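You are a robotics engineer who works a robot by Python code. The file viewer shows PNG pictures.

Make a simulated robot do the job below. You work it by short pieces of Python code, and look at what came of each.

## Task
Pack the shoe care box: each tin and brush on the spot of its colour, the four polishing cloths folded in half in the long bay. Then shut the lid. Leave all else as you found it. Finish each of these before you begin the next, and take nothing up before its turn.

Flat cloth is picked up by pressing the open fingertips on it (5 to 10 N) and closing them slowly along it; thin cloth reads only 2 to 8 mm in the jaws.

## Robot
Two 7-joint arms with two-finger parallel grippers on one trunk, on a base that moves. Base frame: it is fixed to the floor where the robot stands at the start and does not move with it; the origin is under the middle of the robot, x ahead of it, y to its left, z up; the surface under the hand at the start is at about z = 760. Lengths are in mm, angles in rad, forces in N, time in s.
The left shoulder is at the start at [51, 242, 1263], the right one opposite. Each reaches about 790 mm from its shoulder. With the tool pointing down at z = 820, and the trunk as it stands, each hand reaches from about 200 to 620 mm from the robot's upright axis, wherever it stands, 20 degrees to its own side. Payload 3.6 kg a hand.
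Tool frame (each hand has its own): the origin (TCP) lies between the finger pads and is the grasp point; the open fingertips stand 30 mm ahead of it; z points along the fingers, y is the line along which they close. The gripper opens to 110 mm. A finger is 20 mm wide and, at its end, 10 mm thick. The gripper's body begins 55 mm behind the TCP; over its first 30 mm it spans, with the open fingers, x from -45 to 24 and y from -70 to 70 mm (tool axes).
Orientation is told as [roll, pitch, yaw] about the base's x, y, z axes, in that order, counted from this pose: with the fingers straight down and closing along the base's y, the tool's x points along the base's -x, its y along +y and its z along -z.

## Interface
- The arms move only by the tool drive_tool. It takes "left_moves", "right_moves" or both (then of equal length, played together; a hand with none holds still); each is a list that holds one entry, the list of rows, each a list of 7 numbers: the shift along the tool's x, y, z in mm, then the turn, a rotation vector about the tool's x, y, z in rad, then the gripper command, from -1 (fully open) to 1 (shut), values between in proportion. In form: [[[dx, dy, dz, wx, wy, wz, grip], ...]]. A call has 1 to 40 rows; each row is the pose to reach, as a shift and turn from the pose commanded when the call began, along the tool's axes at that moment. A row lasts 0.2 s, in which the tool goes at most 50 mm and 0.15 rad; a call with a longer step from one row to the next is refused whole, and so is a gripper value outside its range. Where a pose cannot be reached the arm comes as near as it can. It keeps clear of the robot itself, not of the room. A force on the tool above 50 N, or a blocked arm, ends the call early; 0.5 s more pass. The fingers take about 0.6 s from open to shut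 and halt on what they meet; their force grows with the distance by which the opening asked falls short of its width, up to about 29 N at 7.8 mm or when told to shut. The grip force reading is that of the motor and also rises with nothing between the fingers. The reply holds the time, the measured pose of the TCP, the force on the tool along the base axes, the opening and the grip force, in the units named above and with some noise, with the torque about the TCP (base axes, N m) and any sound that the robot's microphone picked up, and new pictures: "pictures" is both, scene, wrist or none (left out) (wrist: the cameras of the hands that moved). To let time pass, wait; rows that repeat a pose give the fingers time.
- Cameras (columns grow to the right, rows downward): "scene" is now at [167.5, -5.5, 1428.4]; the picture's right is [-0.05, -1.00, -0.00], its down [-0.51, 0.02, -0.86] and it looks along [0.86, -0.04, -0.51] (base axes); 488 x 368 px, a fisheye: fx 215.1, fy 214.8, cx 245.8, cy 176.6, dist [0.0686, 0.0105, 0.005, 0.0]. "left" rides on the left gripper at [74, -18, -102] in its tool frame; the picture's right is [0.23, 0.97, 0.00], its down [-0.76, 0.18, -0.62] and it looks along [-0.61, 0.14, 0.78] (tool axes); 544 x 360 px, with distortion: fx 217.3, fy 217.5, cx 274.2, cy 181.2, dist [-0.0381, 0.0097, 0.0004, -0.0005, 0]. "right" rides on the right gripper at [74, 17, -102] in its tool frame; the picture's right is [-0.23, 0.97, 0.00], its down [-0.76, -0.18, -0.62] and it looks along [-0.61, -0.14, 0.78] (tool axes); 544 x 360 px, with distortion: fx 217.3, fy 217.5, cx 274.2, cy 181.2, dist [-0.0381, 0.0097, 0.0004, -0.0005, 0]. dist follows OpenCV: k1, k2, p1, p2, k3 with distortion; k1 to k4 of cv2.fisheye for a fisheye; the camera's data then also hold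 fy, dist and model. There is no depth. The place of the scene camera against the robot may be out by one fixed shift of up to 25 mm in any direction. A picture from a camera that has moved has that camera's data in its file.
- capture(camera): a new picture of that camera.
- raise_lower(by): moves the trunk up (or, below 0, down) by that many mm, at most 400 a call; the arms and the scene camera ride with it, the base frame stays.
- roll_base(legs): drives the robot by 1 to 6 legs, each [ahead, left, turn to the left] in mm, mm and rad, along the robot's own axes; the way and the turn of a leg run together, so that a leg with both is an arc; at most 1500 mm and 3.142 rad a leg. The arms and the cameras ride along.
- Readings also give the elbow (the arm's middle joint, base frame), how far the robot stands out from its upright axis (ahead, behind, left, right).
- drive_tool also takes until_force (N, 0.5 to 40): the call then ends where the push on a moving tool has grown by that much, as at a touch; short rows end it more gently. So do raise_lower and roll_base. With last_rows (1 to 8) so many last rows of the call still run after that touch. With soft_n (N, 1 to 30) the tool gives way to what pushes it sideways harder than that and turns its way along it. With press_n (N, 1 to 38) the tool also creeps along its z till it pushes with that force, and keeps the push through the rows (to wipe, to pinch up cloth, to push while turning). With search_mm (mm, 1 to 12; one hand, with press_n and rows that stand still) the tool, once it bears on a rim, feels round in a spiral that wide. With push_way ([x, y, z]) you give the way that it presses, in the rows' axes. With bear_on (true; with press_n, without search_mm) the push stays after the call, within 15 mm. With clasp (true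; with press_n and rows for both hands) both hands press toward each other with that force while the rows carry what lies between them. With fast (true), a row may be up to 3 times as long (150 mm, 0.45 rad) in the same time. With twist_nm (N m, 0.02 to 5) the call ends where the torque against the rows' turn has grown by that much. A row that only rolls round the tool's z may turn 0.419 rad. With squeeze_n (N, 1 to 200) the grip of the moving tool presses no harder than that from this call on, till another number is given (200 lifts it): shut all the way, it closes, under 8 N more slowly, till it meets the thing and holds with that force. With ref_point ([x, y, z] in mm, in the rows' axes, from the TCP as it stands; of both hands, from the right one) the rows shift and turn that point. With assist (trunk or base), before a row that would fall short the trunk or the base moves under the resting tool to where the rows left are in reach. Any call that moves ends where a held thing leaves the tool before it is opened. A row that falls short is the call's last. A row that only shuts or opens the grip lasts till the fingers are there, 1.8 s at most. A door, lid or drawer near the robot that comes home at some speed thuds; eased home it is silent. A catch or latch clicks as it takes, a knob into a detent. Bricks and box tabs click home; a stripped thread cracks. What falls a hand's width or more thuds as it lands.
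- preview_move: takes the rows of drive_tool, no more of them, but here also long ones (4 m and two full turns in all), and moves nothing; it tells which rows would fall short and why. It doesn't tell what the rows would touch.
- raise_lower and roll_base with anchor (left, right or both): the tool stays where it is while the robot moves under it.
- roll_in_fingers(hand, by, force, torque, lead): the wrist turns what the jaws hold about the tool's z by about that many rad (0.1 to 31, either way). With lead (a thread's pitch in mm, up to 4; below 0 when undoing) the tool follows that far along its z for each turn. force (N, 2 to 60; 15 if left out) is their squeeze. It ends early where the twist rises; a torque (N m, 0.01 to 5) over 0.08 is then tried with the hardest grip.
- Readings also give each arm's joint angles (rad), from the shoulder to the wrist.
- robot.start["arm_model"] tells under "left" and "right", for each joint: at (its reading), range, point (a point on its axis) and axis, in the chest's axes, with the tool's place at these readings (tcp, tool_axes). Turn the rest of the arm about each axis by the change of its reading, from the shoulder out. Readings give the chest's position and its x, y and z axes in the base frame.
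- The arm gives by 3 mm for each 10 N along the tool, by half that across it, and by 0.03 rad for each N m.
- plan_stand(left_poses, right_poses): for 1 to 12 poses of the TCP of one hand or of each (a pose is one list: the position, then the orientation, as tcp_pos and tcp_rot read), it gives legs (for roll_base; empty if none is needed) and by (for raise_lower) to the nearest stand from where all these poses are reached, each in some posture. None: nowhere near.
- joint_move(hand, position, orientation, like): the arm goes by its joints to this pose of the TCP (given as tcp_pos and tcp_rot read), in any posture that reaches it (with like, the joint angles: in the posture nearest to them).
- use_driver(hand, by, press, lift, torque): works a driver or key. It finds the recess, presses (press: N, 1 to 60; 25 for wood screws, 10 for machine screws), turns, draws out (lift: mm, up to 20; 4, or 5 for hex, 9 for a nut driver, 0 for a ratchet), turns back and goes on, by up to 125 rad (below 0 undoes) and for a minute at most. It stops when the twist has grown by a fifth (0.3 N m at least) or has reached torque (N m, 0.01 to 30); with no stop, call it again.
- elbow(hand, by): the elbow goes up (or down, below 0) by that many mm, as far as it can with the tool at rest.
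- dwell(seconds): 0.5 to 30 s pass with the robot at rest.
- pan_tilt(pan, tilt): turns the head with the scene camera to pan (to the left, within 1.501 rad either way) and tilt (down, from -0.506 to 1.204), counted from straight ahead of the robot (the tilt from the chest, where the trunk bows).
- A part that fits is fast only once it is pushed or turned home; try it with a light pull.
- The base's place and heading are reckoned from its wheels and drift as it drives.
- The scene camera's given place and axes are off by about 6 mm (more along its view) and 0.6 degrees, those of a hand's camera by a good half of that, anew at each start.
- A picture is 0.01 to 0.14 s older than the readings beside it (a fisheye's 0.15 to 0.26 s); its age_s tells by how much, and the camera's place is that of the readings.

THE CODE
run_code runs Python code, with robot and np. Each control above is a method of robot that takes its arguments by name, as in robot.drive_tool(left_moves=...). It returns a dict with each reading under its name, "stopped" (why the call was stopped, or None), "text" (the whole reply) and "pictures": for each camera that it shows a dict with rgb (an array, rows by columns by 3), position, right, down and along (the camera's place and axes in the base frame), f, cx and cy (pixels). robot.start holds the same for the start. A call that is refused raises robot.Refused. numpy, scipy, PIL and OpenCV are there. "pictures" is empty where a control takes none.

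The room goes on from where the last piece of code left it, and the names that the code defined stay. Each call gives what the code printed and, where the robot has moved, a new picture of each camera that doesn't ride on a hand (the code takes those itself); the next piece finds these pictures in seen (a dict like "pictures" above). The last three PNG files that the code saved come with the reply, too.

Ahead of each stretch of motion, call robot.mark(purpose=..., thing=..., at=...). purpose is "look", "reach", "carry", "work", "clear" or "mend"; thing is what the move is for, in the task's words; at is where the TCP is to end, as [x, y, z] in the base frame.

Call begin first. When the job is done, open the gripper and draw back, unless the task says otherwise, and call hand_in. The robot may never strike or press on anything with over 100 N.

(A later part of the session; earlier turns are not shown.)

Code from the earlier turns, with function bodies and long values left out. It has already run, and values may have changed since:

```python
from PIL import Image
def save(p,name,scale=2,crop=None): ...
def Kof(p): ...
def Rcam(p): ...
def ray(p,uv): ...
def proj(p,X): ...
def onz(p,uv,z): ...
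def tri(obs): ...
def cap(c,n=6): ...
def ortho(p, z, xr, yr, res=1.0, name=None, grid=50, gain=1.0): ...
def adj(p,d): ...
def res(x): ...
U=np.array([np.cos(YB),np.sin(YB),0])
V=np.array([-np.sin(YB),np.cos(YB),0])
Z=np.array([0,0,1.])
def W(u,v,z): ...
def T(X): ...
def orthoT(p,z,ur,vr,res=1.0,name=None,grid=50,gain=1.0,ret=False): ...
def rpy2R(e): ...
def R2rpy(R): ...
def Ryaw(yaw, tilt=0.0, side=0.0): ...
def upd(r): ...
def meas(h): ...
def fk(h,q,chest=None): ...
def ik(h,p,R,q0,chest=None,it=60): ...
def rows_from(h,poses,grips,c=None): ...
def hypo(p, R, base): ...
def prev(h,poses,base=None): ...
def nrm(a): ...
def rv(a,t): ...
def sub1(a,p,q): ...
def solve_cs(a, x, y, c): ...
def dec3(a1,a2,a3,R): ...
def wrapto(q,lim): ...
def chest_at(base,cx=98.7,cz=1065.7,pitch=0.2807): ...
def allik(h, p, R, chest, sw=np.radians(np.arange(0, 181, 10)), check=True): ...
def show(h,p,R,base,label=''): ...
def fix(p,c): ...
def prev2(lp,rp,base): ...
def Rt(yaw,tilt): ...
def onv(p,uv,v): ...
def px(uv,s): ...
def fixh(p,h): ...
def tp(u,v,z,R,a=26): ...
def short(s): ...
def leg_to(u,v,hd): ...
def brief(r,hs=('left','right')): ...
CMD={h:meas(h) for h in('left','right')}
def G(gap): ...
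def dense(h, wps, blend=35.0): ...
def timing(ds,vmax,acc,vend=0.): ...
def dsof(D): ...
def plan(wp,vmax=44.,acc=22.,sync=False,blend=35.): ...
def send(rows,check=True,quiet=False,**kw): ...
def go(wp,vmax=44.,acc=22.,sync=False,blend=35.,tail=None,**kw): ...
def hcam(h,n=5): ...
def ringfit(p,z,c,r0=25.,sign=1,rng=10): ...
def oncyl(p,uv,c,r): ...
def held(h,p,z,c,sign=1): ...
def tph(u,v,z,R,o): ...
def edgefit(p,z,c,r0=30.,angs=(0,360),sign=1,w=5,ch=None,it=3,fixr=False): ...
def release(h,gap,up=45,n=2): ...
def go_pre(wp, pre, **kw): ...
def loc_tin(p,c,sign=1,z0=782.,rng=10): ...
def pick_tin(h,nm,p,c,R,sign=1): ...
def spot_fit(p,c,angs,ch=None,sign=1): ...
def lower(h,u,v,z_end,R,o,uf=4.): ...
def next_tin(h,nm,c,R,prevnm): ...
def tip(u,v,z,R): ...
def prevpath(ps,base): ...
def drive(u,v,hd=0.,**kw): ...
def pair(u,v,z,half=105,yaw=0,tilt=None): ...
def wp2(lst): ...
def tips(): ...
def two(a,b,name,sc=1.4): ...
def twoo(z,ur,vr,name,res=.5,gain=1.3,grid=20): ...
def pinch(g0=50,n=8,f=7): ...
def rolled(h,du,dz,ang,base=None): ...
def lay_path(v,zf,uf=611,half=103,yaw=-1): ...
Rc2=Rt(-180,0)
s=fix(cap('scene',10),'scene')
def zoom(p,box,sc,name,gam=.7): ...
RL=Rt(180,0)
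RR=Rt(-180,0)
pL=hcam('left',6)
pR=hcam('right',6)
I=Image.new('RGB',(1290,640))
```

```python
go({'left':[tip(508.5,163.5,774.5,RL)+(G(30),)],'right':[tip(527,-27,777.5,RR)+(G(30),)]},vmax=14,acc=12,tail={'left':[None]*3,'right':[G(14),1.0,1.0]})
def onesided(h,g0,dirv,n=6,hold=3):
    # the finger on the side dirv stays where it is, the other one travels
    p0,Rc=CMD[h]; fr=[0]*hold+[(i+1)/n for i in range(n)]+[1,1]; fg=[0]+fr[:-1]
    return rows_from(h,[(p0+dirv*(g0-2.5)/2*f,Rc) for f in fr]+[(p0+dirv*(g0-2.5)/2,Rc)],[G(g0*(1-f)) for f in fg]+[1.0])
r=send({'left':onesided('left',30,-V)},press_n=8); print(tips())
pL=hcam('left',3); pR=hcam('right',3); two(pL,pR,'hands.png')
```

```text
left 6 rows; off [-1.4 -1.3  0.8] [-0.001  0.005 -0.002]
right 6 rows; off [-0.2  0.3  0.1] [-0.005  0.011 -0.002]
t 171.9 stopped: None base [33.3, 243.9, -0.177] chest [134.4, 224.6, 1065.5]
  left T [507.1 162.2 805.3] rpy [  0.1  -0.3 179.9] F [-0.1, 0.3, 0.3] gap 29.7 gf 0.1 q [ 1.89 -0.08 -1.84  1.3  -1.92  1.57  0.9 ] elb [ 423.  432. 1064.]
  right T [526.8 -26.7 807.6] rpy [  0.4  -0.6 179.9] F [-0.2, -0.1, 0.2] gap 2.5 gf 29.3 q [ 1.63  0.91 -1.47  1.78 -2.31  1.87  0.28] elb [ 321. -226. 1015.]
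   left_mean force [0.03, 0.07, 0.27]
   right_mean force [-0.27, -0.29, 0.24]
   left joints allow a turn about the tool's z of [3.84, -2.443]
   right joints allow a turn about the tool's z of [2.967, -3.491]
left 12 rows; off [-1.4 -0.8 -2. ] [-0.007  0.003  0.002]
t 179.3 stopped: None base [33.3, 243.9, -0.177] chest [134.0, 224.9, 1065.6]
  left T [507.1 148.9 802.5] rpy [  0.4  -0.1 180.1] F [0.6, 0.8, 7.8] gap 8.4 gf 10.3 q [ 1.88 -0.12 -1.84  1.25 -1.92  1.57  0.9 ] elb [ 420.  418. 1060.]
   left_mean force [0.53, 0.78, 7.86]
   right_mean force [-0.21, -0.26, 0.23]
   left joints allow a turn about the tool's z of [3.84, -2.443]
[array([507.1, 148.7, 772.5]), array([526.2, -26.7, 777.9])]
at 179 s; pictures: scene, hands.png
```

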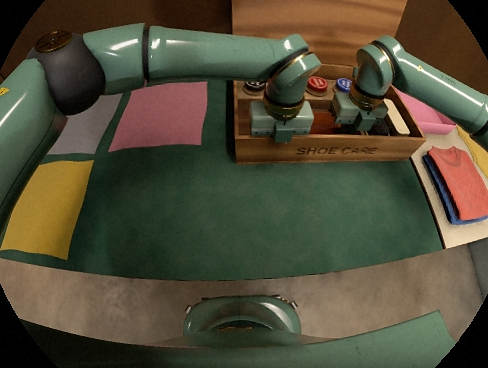

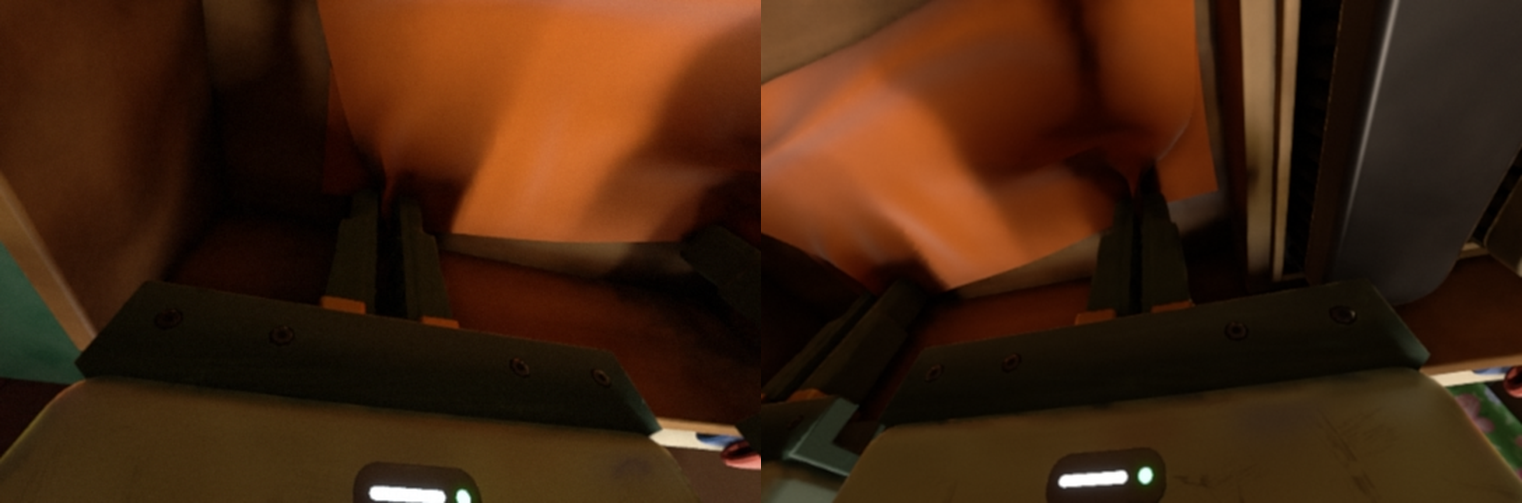

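```python
CMD['left']=(meas('left')[0]-2.5*Z,meas('left')[1])
def lean(R,fw,sd): return rv(U,np.radians(-sd))@rv(V,np.radians(-fw))@R   # fw: fingers point forward; sd: wrist goes to the left
print(T(lean(RL,10,22)[:,2]))
go({'left':[tip(515,148.7,795,RL)+(1.0,15),tip(570,149,865,lean(RL,4,10))+(1.0,30),tip(640,149.5,892,lean(RL,10,22))+(1.0,)],
    'right':[tip(532,-26.7,798,RR)+(1.0,15),tip(578,-26.7,865,RR)+(1.0,30),tip(641,-26.7,890,RR)+(1.0,)]},vmax=24,acc=12,sync=True); print(tips())
pL=hcam('left',4); pR=hcam('right',4); two(pL,pR,'hands.png'); twoo(771,(460,680),(-100,260),'o1.png',res=.5,gain=1.7)
s=fix(cap('scene'),'scene'); save(s,'scene.png',5,(210,30,440,190))
```

```text
[ 0.174 -0.369 -0.913]
left 10 rows; off [-0.2 -1.5 -1.7] [ 0.006  0.002 -0.002]
right 10 rows; off [ 0.4 -0.4 -1.1] [-0.004  0.004 -0.003]
t 181.7 stopped: None base [33.3, 243.9, -0.177] chest [134.4, 224.5, 1065.5]
  left T [634.6 159.1 917.7] rpy [ 22.    9.1 183.6] F [-0.2, 0.1, 0.0] gap 8.4 gf 11.1 q [ 1.94  0.01 -1.61  1.02 -1.82  1.39  0.65] elb [ 425.  459. 1086.]
  right T [641.4 -27.1 918.9] rpy [  0.3  -0.2 179.9] F [0.1, -0.3, 0.2] gap 2.5 gf 28.6 q [ 1.93  0.61 -1.54  1.17 -2.24  2.06 -0.13] elb [ 382. -153. 1082.]
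   left joints allow a turn about the tool's z of [3.665, -2.443]
   right joints allow a turn about the tool's z of [3.316, -2.967]
[array([639.7, 148.1, 890.2]), array([641.3, -27.2, 888.9])]
at 182 s; pictures: scene, hands.png, o1.png, scene.png
```

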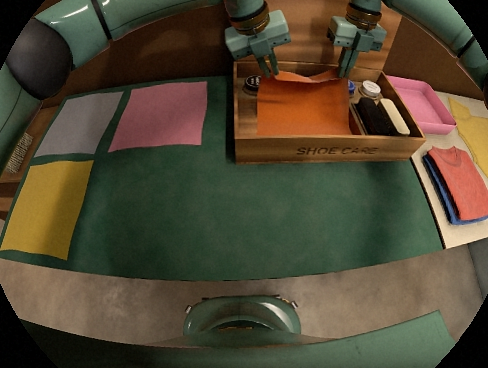

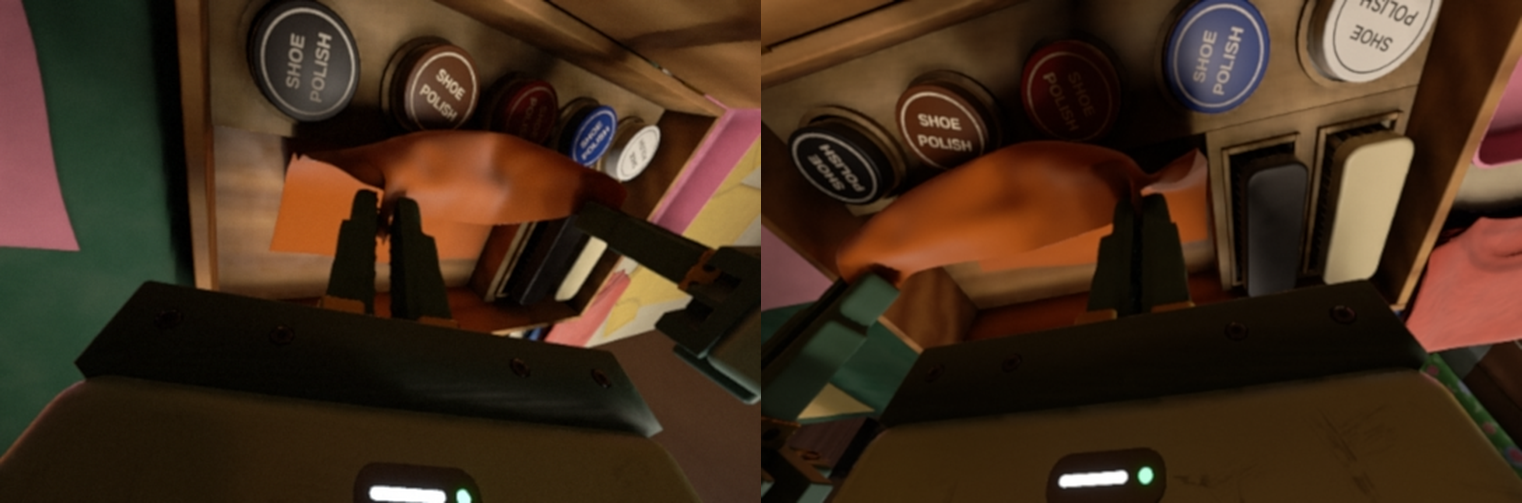

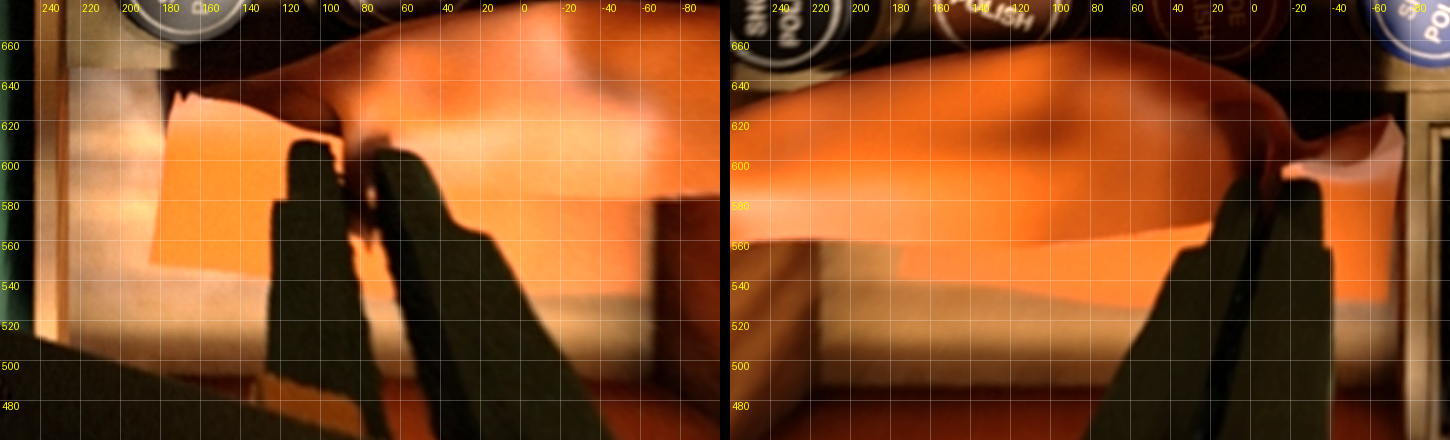

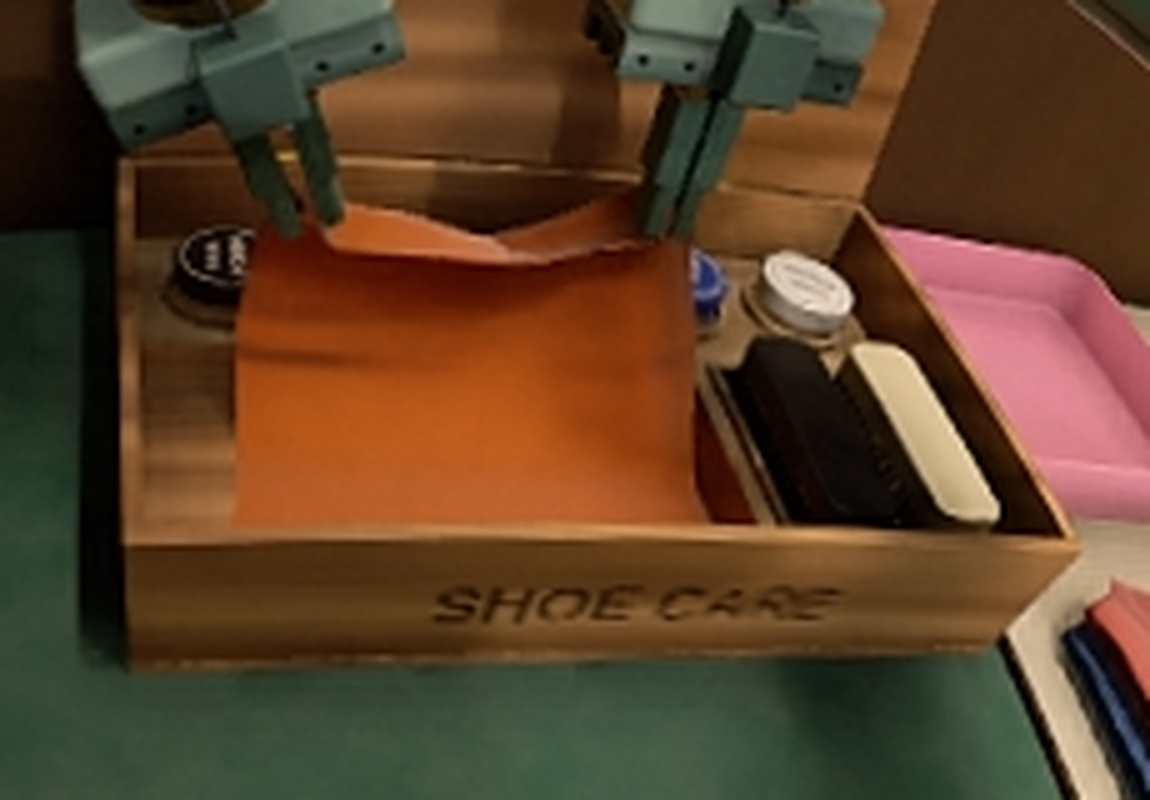

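```python
def hem(u,z,dv=0,fw=0,sd=0,du=0,w=0):
    return tip(u+du,149+dv+w,z,lean(RL,fw,sd)),tip(u,-26.7+dv-w,z,RR)
for h in CMD: CMD[h]=(meas(h)[0],CMD[h][1])
go(wp2([(hem(610,1005,8,6,16),1.0,50),(hem(505,1015,18,0,8),1.0)]),vmax=26,acc=10,sync=True); print(tips())
pL=hcam('left',3); pR=hcam('right',3); two(pL,pR,'hands.png'); twoo(785,(440,660),(-100,260),'o1.png',res=.5,gain=1.7)
s=fix(cap('scene',3),'scene'); save(s,'scene.png',4,(190,0,440,190))
```

```text
left 11 rows; off [1.3 0.4 0.8] [ 0.004  0.001 -0.003]
right 11 rows; off [0.8 0.9 1. ] [-0.003  0.01  -0.001]
t 184.5 stopped: None base [33.3, 243.9, -0.177] chest [135.6, 224.4, 1062.7]
  left T [ 506.3  171.6 1045.5] rpy [  7.8  -0.1 179.9] F [0.0, 0.0, 0.0] gap 8.4 gf 10.6 q [ 2.3   0.03 -1.61  1.28 -1.69  1.88  0.68] elb [ 397.  463. 1192.]
  right T [ 505.8   -7.8 1046. ] rpy [  0.3  -0.5 180. ] F [-0.3, 0.0, 0.2] gap 2.5 gf 29.3 q [ 2.22  0.84 -1.48  1.73 -2.18  2.42  0.03] elb [ 325. -211. 1141.]
   left joints allow a turn about the tool's z of [3.665, -2.269]
   right joints allow a turn about the tool's z of [3.142, -3.142]
[array([ 506.2,  167.6, 1015.8]), array([ 505.5,   -8. , 1016. ])]
at 185 s; pictures: scene, hands.png, o1.png, scene.png
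```

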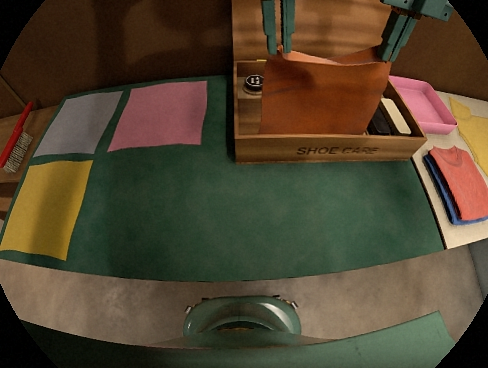

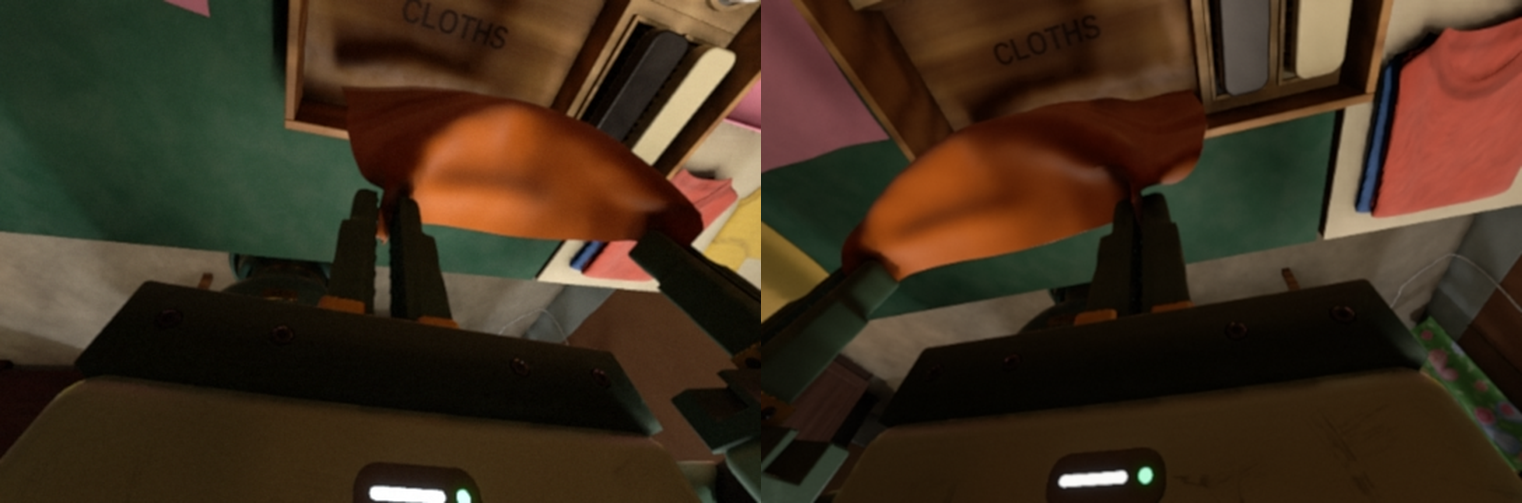

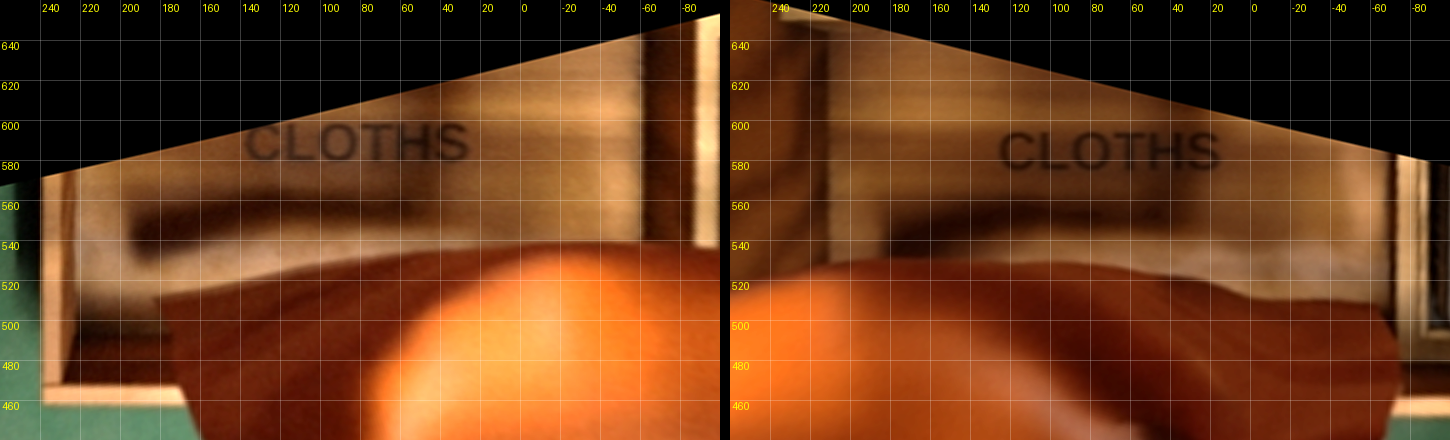

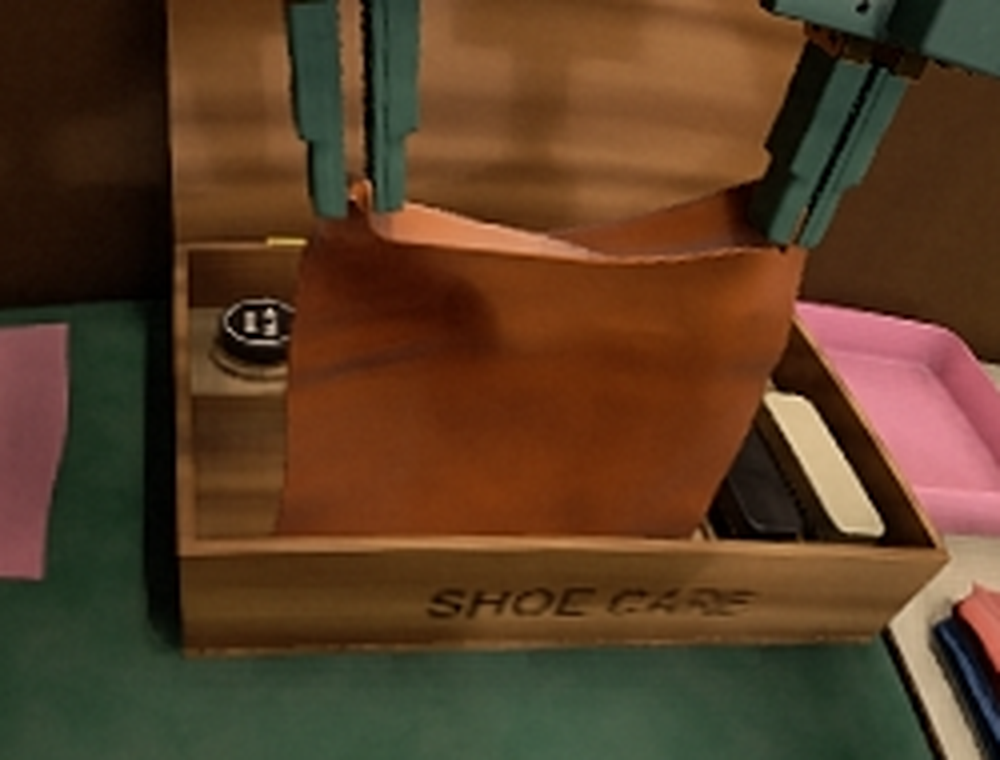

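```python
go(wp2([(hem(490,1008,32,0,8),1.0,10),(hem(508,985,32,0,8),1.0,20),(hem(565,937,32,5,12),1.0,30),(hem(628,878,32,10,16),1.0)]),vmax=18,acc=9,sync=True); print(tips())
pL=hcam('left',3); pR=hcam('right',3); two(pL,pR,'hands.png'); twoo(771,(460,680),(-100,260),'o1.png',res=.5,gain=1.7)
s=fix(cap('scene',3),'scene'); save(s,'scene.png',5,(210,30,440,190))
```

```text
left 14 rows; off [ 1.   0.4 -0.2] [ 0.002  0.001 -0.006]
right 14 rows; off [-0.2  0.7  0.2] [-0.006  0.008 -0.001]
t 188.7 stopped: None base [33.3, 243.9, -0.177] chest [135.6, 224.5, 1062.7]
  left T [623.8 189.6 906.2] rpy [ 16.1   9.5 182.4] F [0.0, 0.2, 0.0] gap 8.4 gf 10.6 q [ 1.97  0.08 -1.67  1.15 -1.86  1.44  0.68] elb [ 427.  480. 1092.]
  right T [627.8   6.  908.2] rpy [  0.4  -0.4 180. ] F [-0.1, 0.0, 0.0] gap 2.5 gf 28.9 q [ 1.91  0.59 -1.52  1.27 -2.25  2.05 -0.01] elb [ 387. -149. 1073.]
   left joints allow a turn about the tool's z of [3.665, -2.443]
   right joints allow a turn about the tool's z of [3.316, -2.967]
[array([628.9, 181.5, 877.8]), array([627.6,   5.8, 878.2])]
at 189 s; pictures: scene, hands.png, o1.png, scene.png
```

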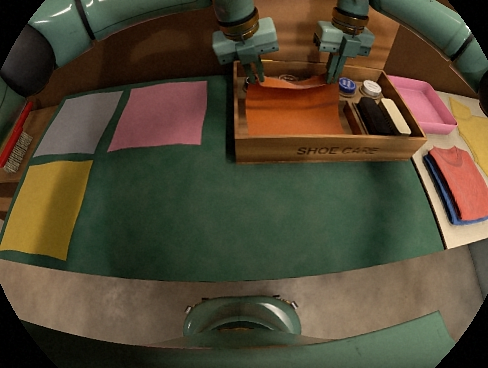

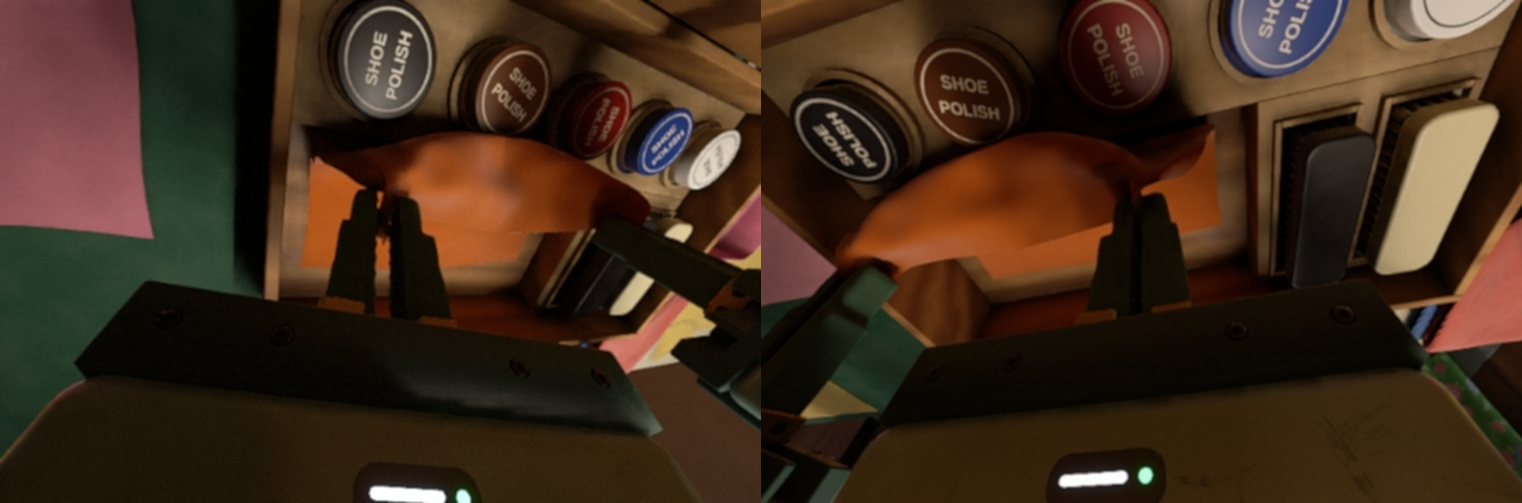

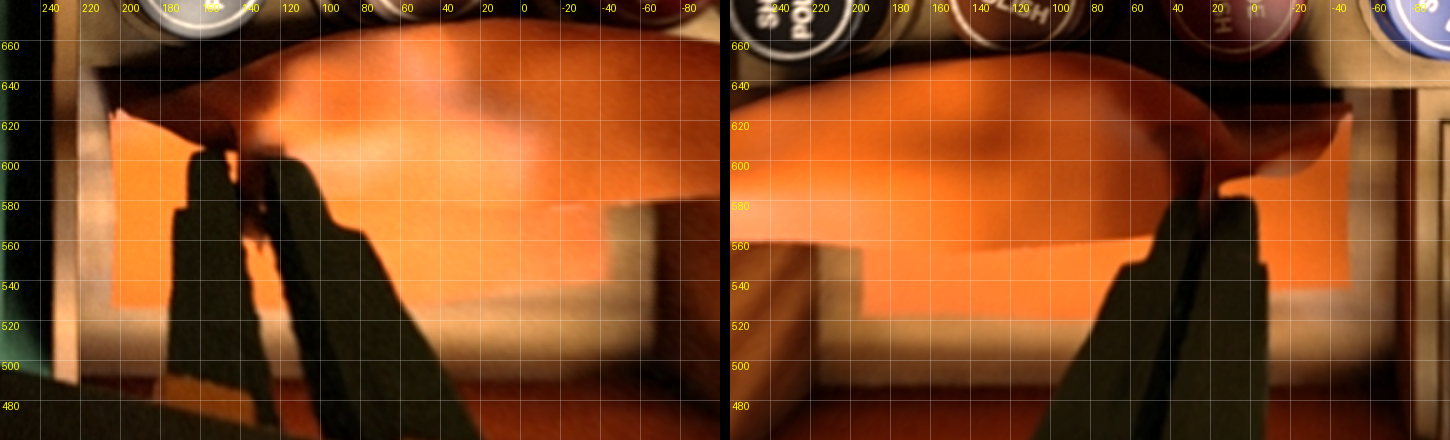

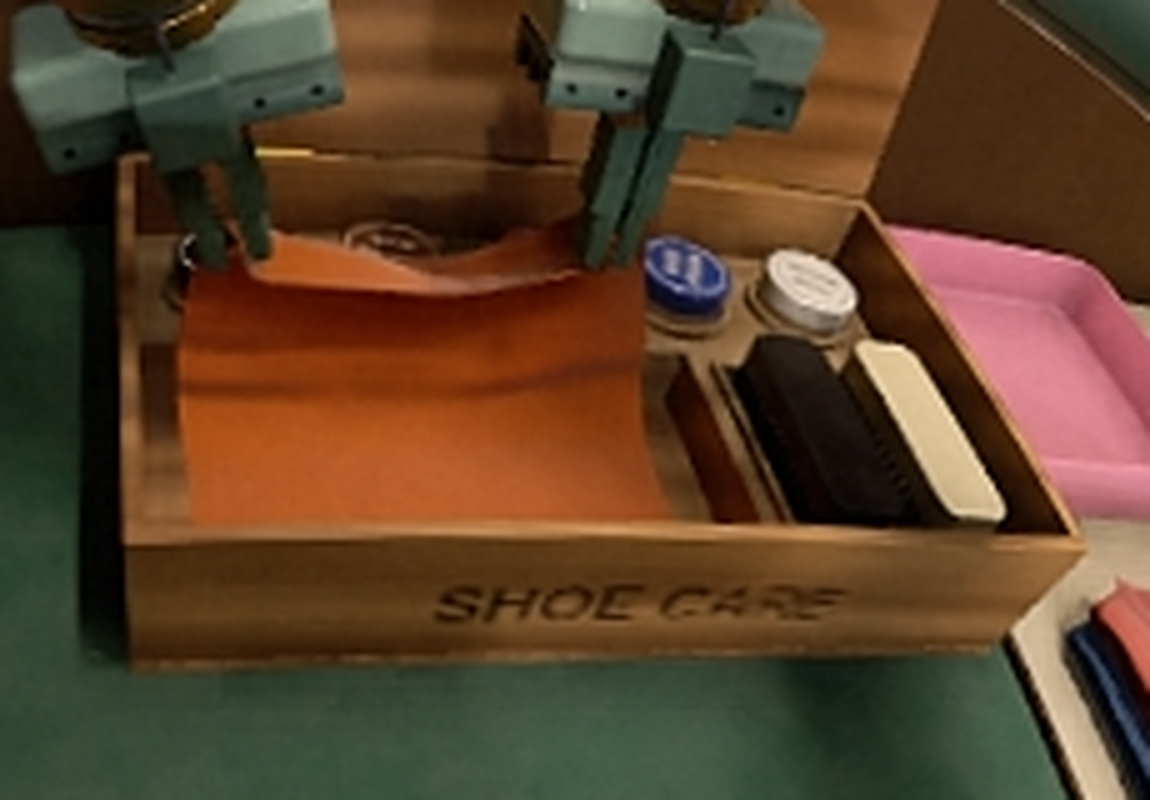

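```python
go(wp2([(hem(628,858,28,10,16),1.0,12),(hem(590,828,22,6,11,-2),1.0,25),(hem(545,800,18,0,0,-5),1.0)]),vmax=16,acc=9,sync=True); print(tips())
pL=hcam('left',3); pR=hcam('right',3); two(pL,pR,'hands.png'); twoo(773,(460,680),(-100,260),'o1.png',res=.5,gain=1.9)
s=fix(cap('scene',3),'scene'); save(s,'scene.png',5,(210,30,440,190))
```

```text
left 11 rows; off [0.7 0.7 0.4] [ 0.001  0.004 -0.001]
right 11 rows; off [-0.2  0.7  1.2] [-0.005  0.01  -0.001]
t 191.4 stopped: None base [33.3, 243.9, -0.177] chest [135.6, 224.6, 1062.7]
  left T [540.7 167.7 830.4] rpy [  0.   -0.2 180. ] F [0.2, 0.0, 0.2] gap 8.4 gf 10.0 q [ 1.94 -0.09 -1.83  1.18 -1.87  1.62  0.76] elb [ 423.  427. 1076.]
  right T [544.8  -8.  831.2] rpy [  0.4  -0.5 180. ] F [0.1, -0.2, 0.2] gap 2.5 gf 29.0 q [ 1.71  0.83 -1.48  1.73 -2.29  1.92  0.26] elb [ 340. -210. 1026.]
   left joints allow a turn about the tool's z of [3.665, -2.618]
   right joints allow a turn about the tool's z of [2.967, -3.316]
[array([540.6, 167.7, 800.4]), array([544.5,  -8.3, 801.2])]
at 191 s; pictures: scene, hands.png, o1.png, scene.png
```

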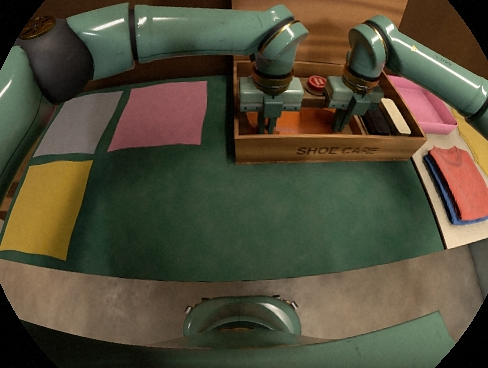

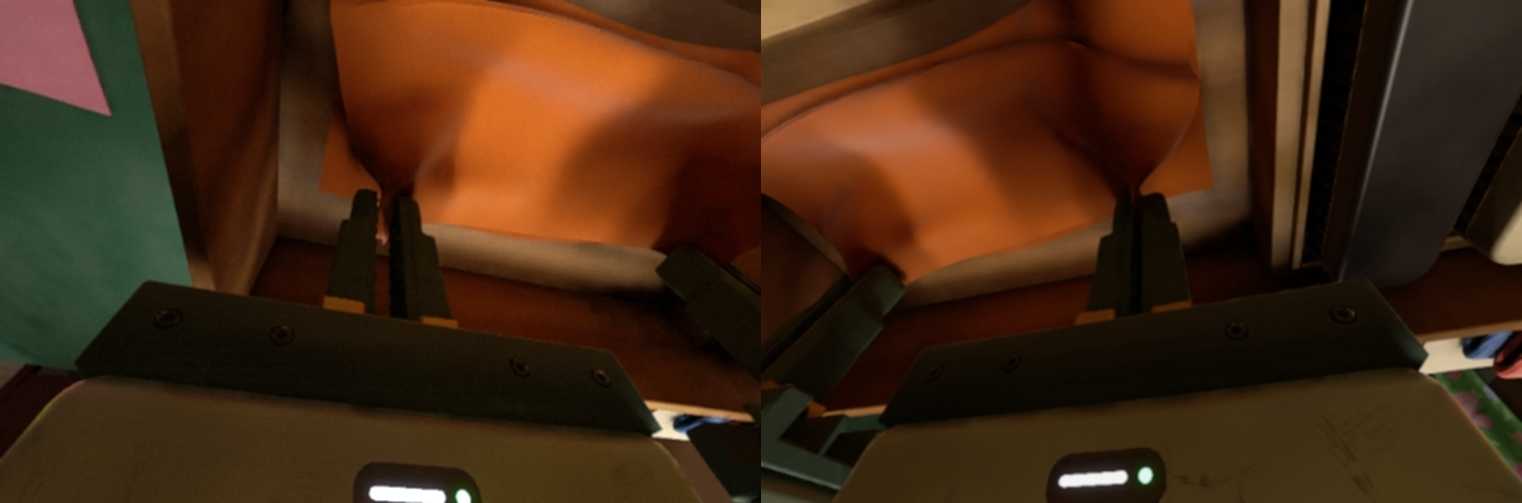

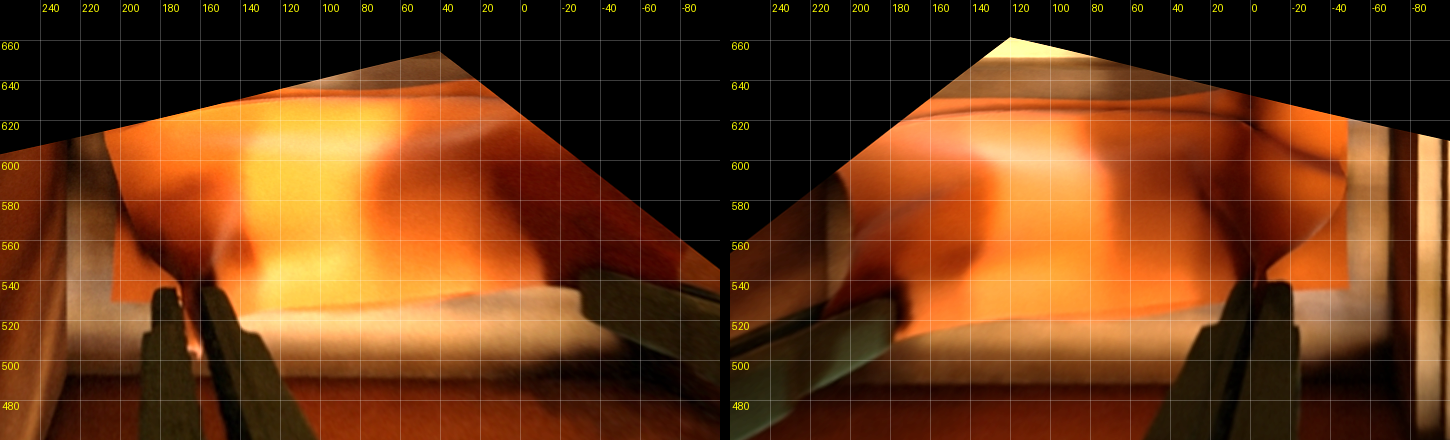

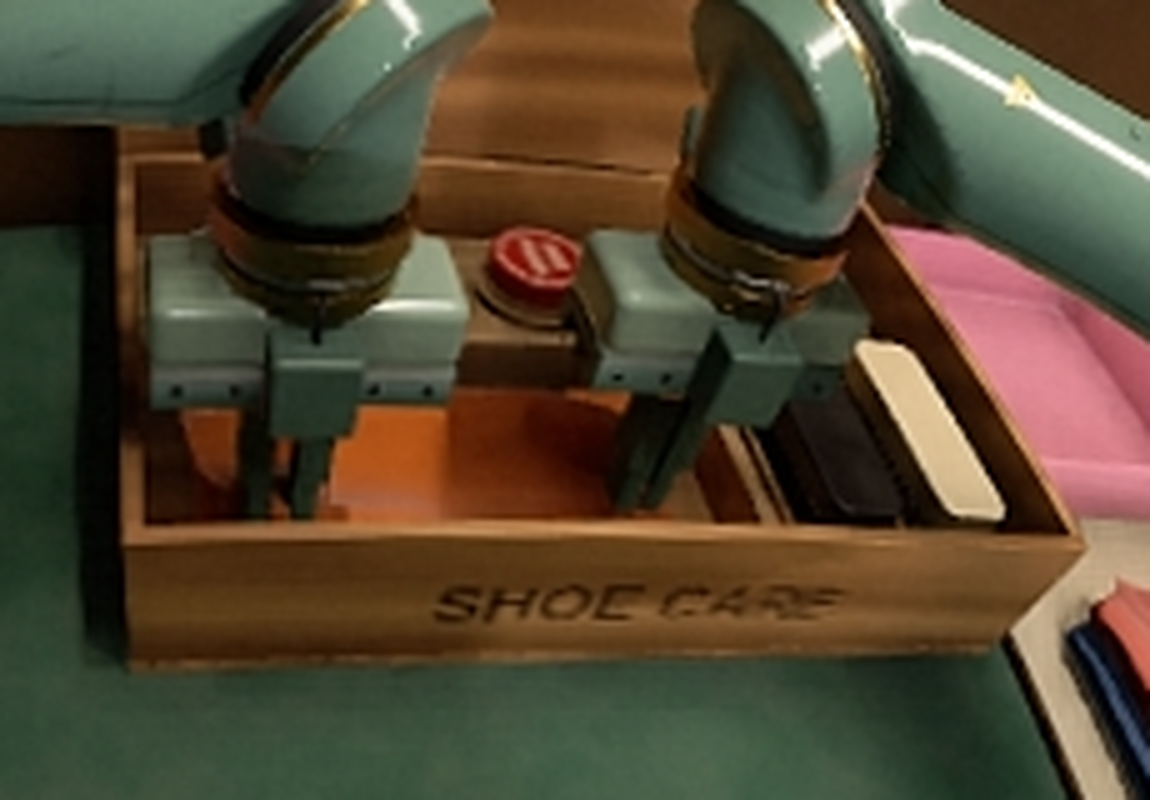

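```python
robot.mark(purpose='clear',thing='orange cloth',at=list(hem(545,865,18)[0][0]))
go_pre(wp2([(hem(545,865,18,0,0,-5,4),G(50))]),{'left':[G(50),G(50),G(50)],'right':[G(50),G(50),G(50)]},vmax=30,acc=14,sync=True); print(tips())
pL=hcam('left',4); pR=hcam('right',4); two(pL,pR,'hands.png'); twoo(774,(460,680),(-100,260),'o1.png',res=.5,gain=1.7)
s=fix(cap('scene',3),'scene'); save(s,'scene.png',5,(210,30,440,190))
```

```text
left 8 rows; off [0.8 0.9 0. ] [ 0.007  0.001 -0.001]
right 8 rows; off [-0.3  1.5  1.5] [-0.005  0.012 -0.002]
t 193.9 stopped: None base [33.3, 243.9, -0.177] chest [135.6, 224.6, 1062.7]
  left T [540.8 171.9 895. ] rpy [ -0.4  -0.1 180. ] F [0.0, 0.2, 0.1] gap 50.4 gf 0.0 q [ 2.07 -0.08 -1.79  1.19 -1.81  1.73  0.7 ] elb [ 419.  431. 1117.]
  right T [544.7 -11.2 896.5] rpy [  0.4  -0.6 179.9] F [-0.3, 0.3, 0.1] gap 50.4 gf 0.1 q [ 1.86  0.84 -1.48  1.73 -2.25  2.06  0.19] elb [ 341. -212. 1060.]
   left joints allow a turn about the tool's z of [3.665, -2.618]
   right joints allow a turn about the tool's z of [3.142, -3.316]
[array([540.8, 172.1, 865. ]), array([544.4, -11.4, 866.5])]
at 194 s; pictures: scene, hands.png, o1.png, scene.png
```

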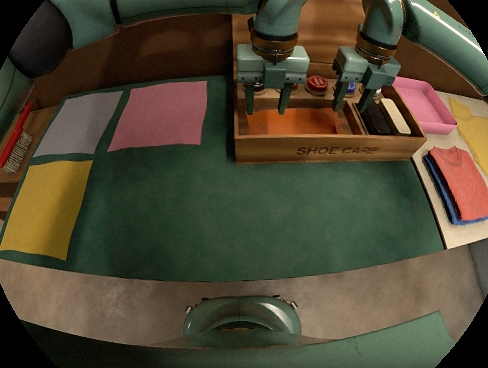

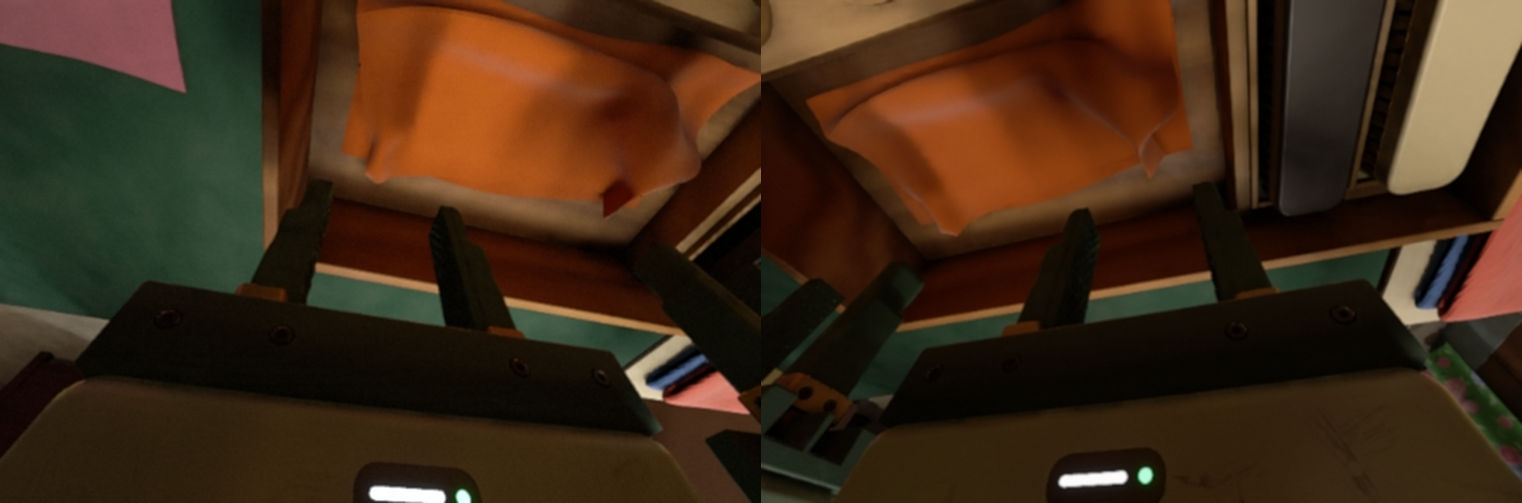

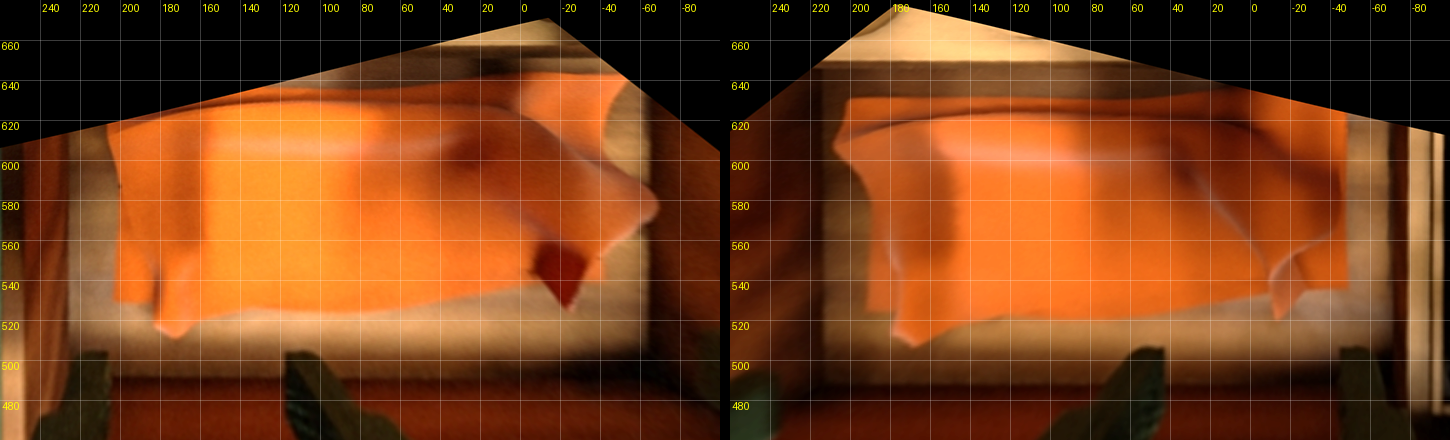

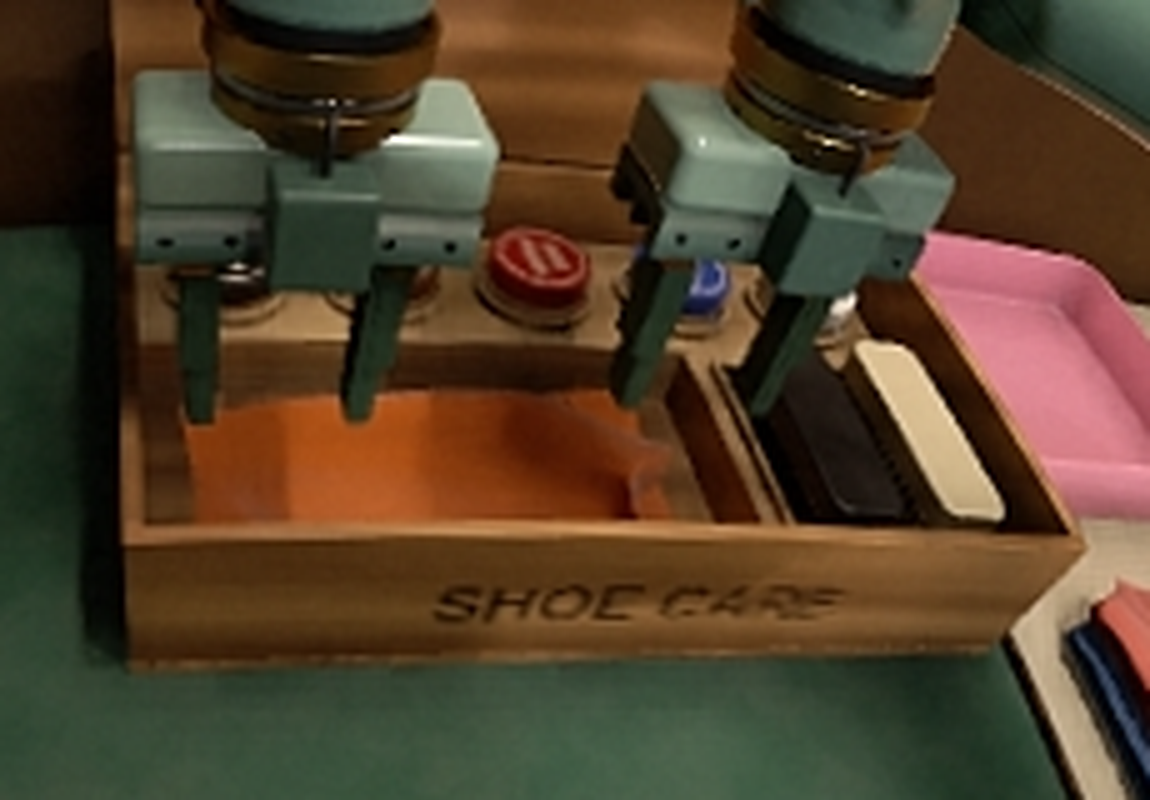

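```python
robot.mark(purpose='work',thing='orange cloth',at=list(tip(590,-32,779,RR)[0]))
def both(l,r,z): return (tip(l[0],l[1],z,RL),tip(r[0],r[1],z,RR))
a=((528,178),(536,-15)); b=((606,182),(588,-30))
go(wp2([(both(*a,815),G(2),10),(both(*a,778),1.0)]),vmax=25,acc=12,sync=True)
go(wp2([(both(*a,815),1.0,20),(both(*b,820),1.0,20),(both(*b,779),1.0)]),vmax=28,acc=14,sync=True)
robot.mark(purpose='clear',thing='orange cloth',at=list(pair(570,80,885)[0][0]))
go({'left':[tip(600,184,850,RL)+(G(10),25),pair(570,80,890,half=112)[0]+(G(34),)],'right':[tip(586,-32,850,RR)+(G(10),25),pair(570,80,890,half=112)[1]+(G(34),)]},vmax=42,acc=18,sync=True)
pL=hcam('left',4); pR=hcam('right',4); two(pL,pR,'hands.png'); twoo(774,(460,680),(-100,260),'o1.png',res=.5,gain=1.4)
s=fix(cap('scene',3),'scene'); save(s,'scene.png',5,(210,30,440,190))
```

```text
left 6 rows; off [0.9 1.4 0.4] [ 0.002 -0.    -0.001]
right 6 rows; off [-0.8  0.3  1.1] [-0.007  0.01  -0.002]
t 195.6 stopped: None base [33.3, 243.9, -0.177] chest [134.6, 224.8, 1065.2]
  left T [528.9 179.4 808.4] rpy [ -0.1   0.  180. ] F [0.1, 0.4, 0.3] gap 0.0 gf 22.8 q [ 1.9  -0.05 -1.85  1.26 -1.9   1.57  0.83] elb [ 425.  440. 1068.]
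  right T [535.2 -14.7 809.1] rpy [  0.5  -0.5 179.9] F [0.2, 0.0, 0.2] gap 0.0 gf 21.7 q [ 1.62  0.86 -1.44  1.75 -2.34  1.89  0.27] elb [ 330. -216. 1011.]
   left joints allow a turn about the tool's z of [3.84, -2.269]
   right joints allow a turn about the tool's z of [2.967, -3.491]
left 8 rows; off [0.1 1.4 0.4] [ 0.003  0.004 -0.001]
right 8 rows; off [-0.7  0.4  0.3] [-0.007  0.01  -0.002]
t 197.7 stopped: None base [33.3, 243.9, -0.177] chest [134.7, 224.9, 1065.2]
  left T [606.1 183.4 809.4] rpy [ -0.1  -0.2 180. ] F [0.2, 0.0, 0.6] gap 0.0 gf 22.8 q [ 1.86 -0.21 -1.89  0.74 -1.82  1.63  0.44] elb [ 414.  392. 1053.]
  right T [587.3 -29.6 809.3] rpy [  0.5  -0.5 179.9] F [-0.2, 0.1, 0.4] gap 0.0 gf 21.1 q [ 1.66  0.76 -1.46  1.49 -2.31  1.87  0.12] elb [ 352. -193. 1015.]
   left joints allow a turn about the tool's z of [3.316, -2.618]
   right joints allow a turn about the tool's z of [3.142, -3.316]
left 16 rows; off [ 0.6  0.9 -0.1] [ 0.006  0.002 -0.001]
right 16 rows; off [0.  1.3 0.8] [-0.007  0.008 -0.006]
t 201.5 stopped: None base [33.3, 243.9, -0.177] chest [134.7, 224.8, 1065.1]
  left T [570.6 196.1 919.7] rpy [ 0.2  5.7 90. ] F [-0.1, 0.1, 0.2] gap 31.9 gf 0.0 q [ 2.11  0.02 -1.81  1.17 -1.69  1.64 -0.96] elb [ 418.  460. 1132.]
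  right T [570.  -33.8 920.6] rpy [ -0.4   5.5 -90.4] F [-0.2, 0.1, 0.3] gap 33.9 gf 0.0 q [ 1.99  0.86 -1.61  1.57 -2.02  1.92 -1.48] elb [ 334. -217. 1089.]
   left joints allow a turn about the tool's z of [1.92, -4.014]
   right joints allow a turn about the tool's z of [4.887, -1.571]
at 201 s; pictures: scene, hands.png, o1.png, scene.png
```

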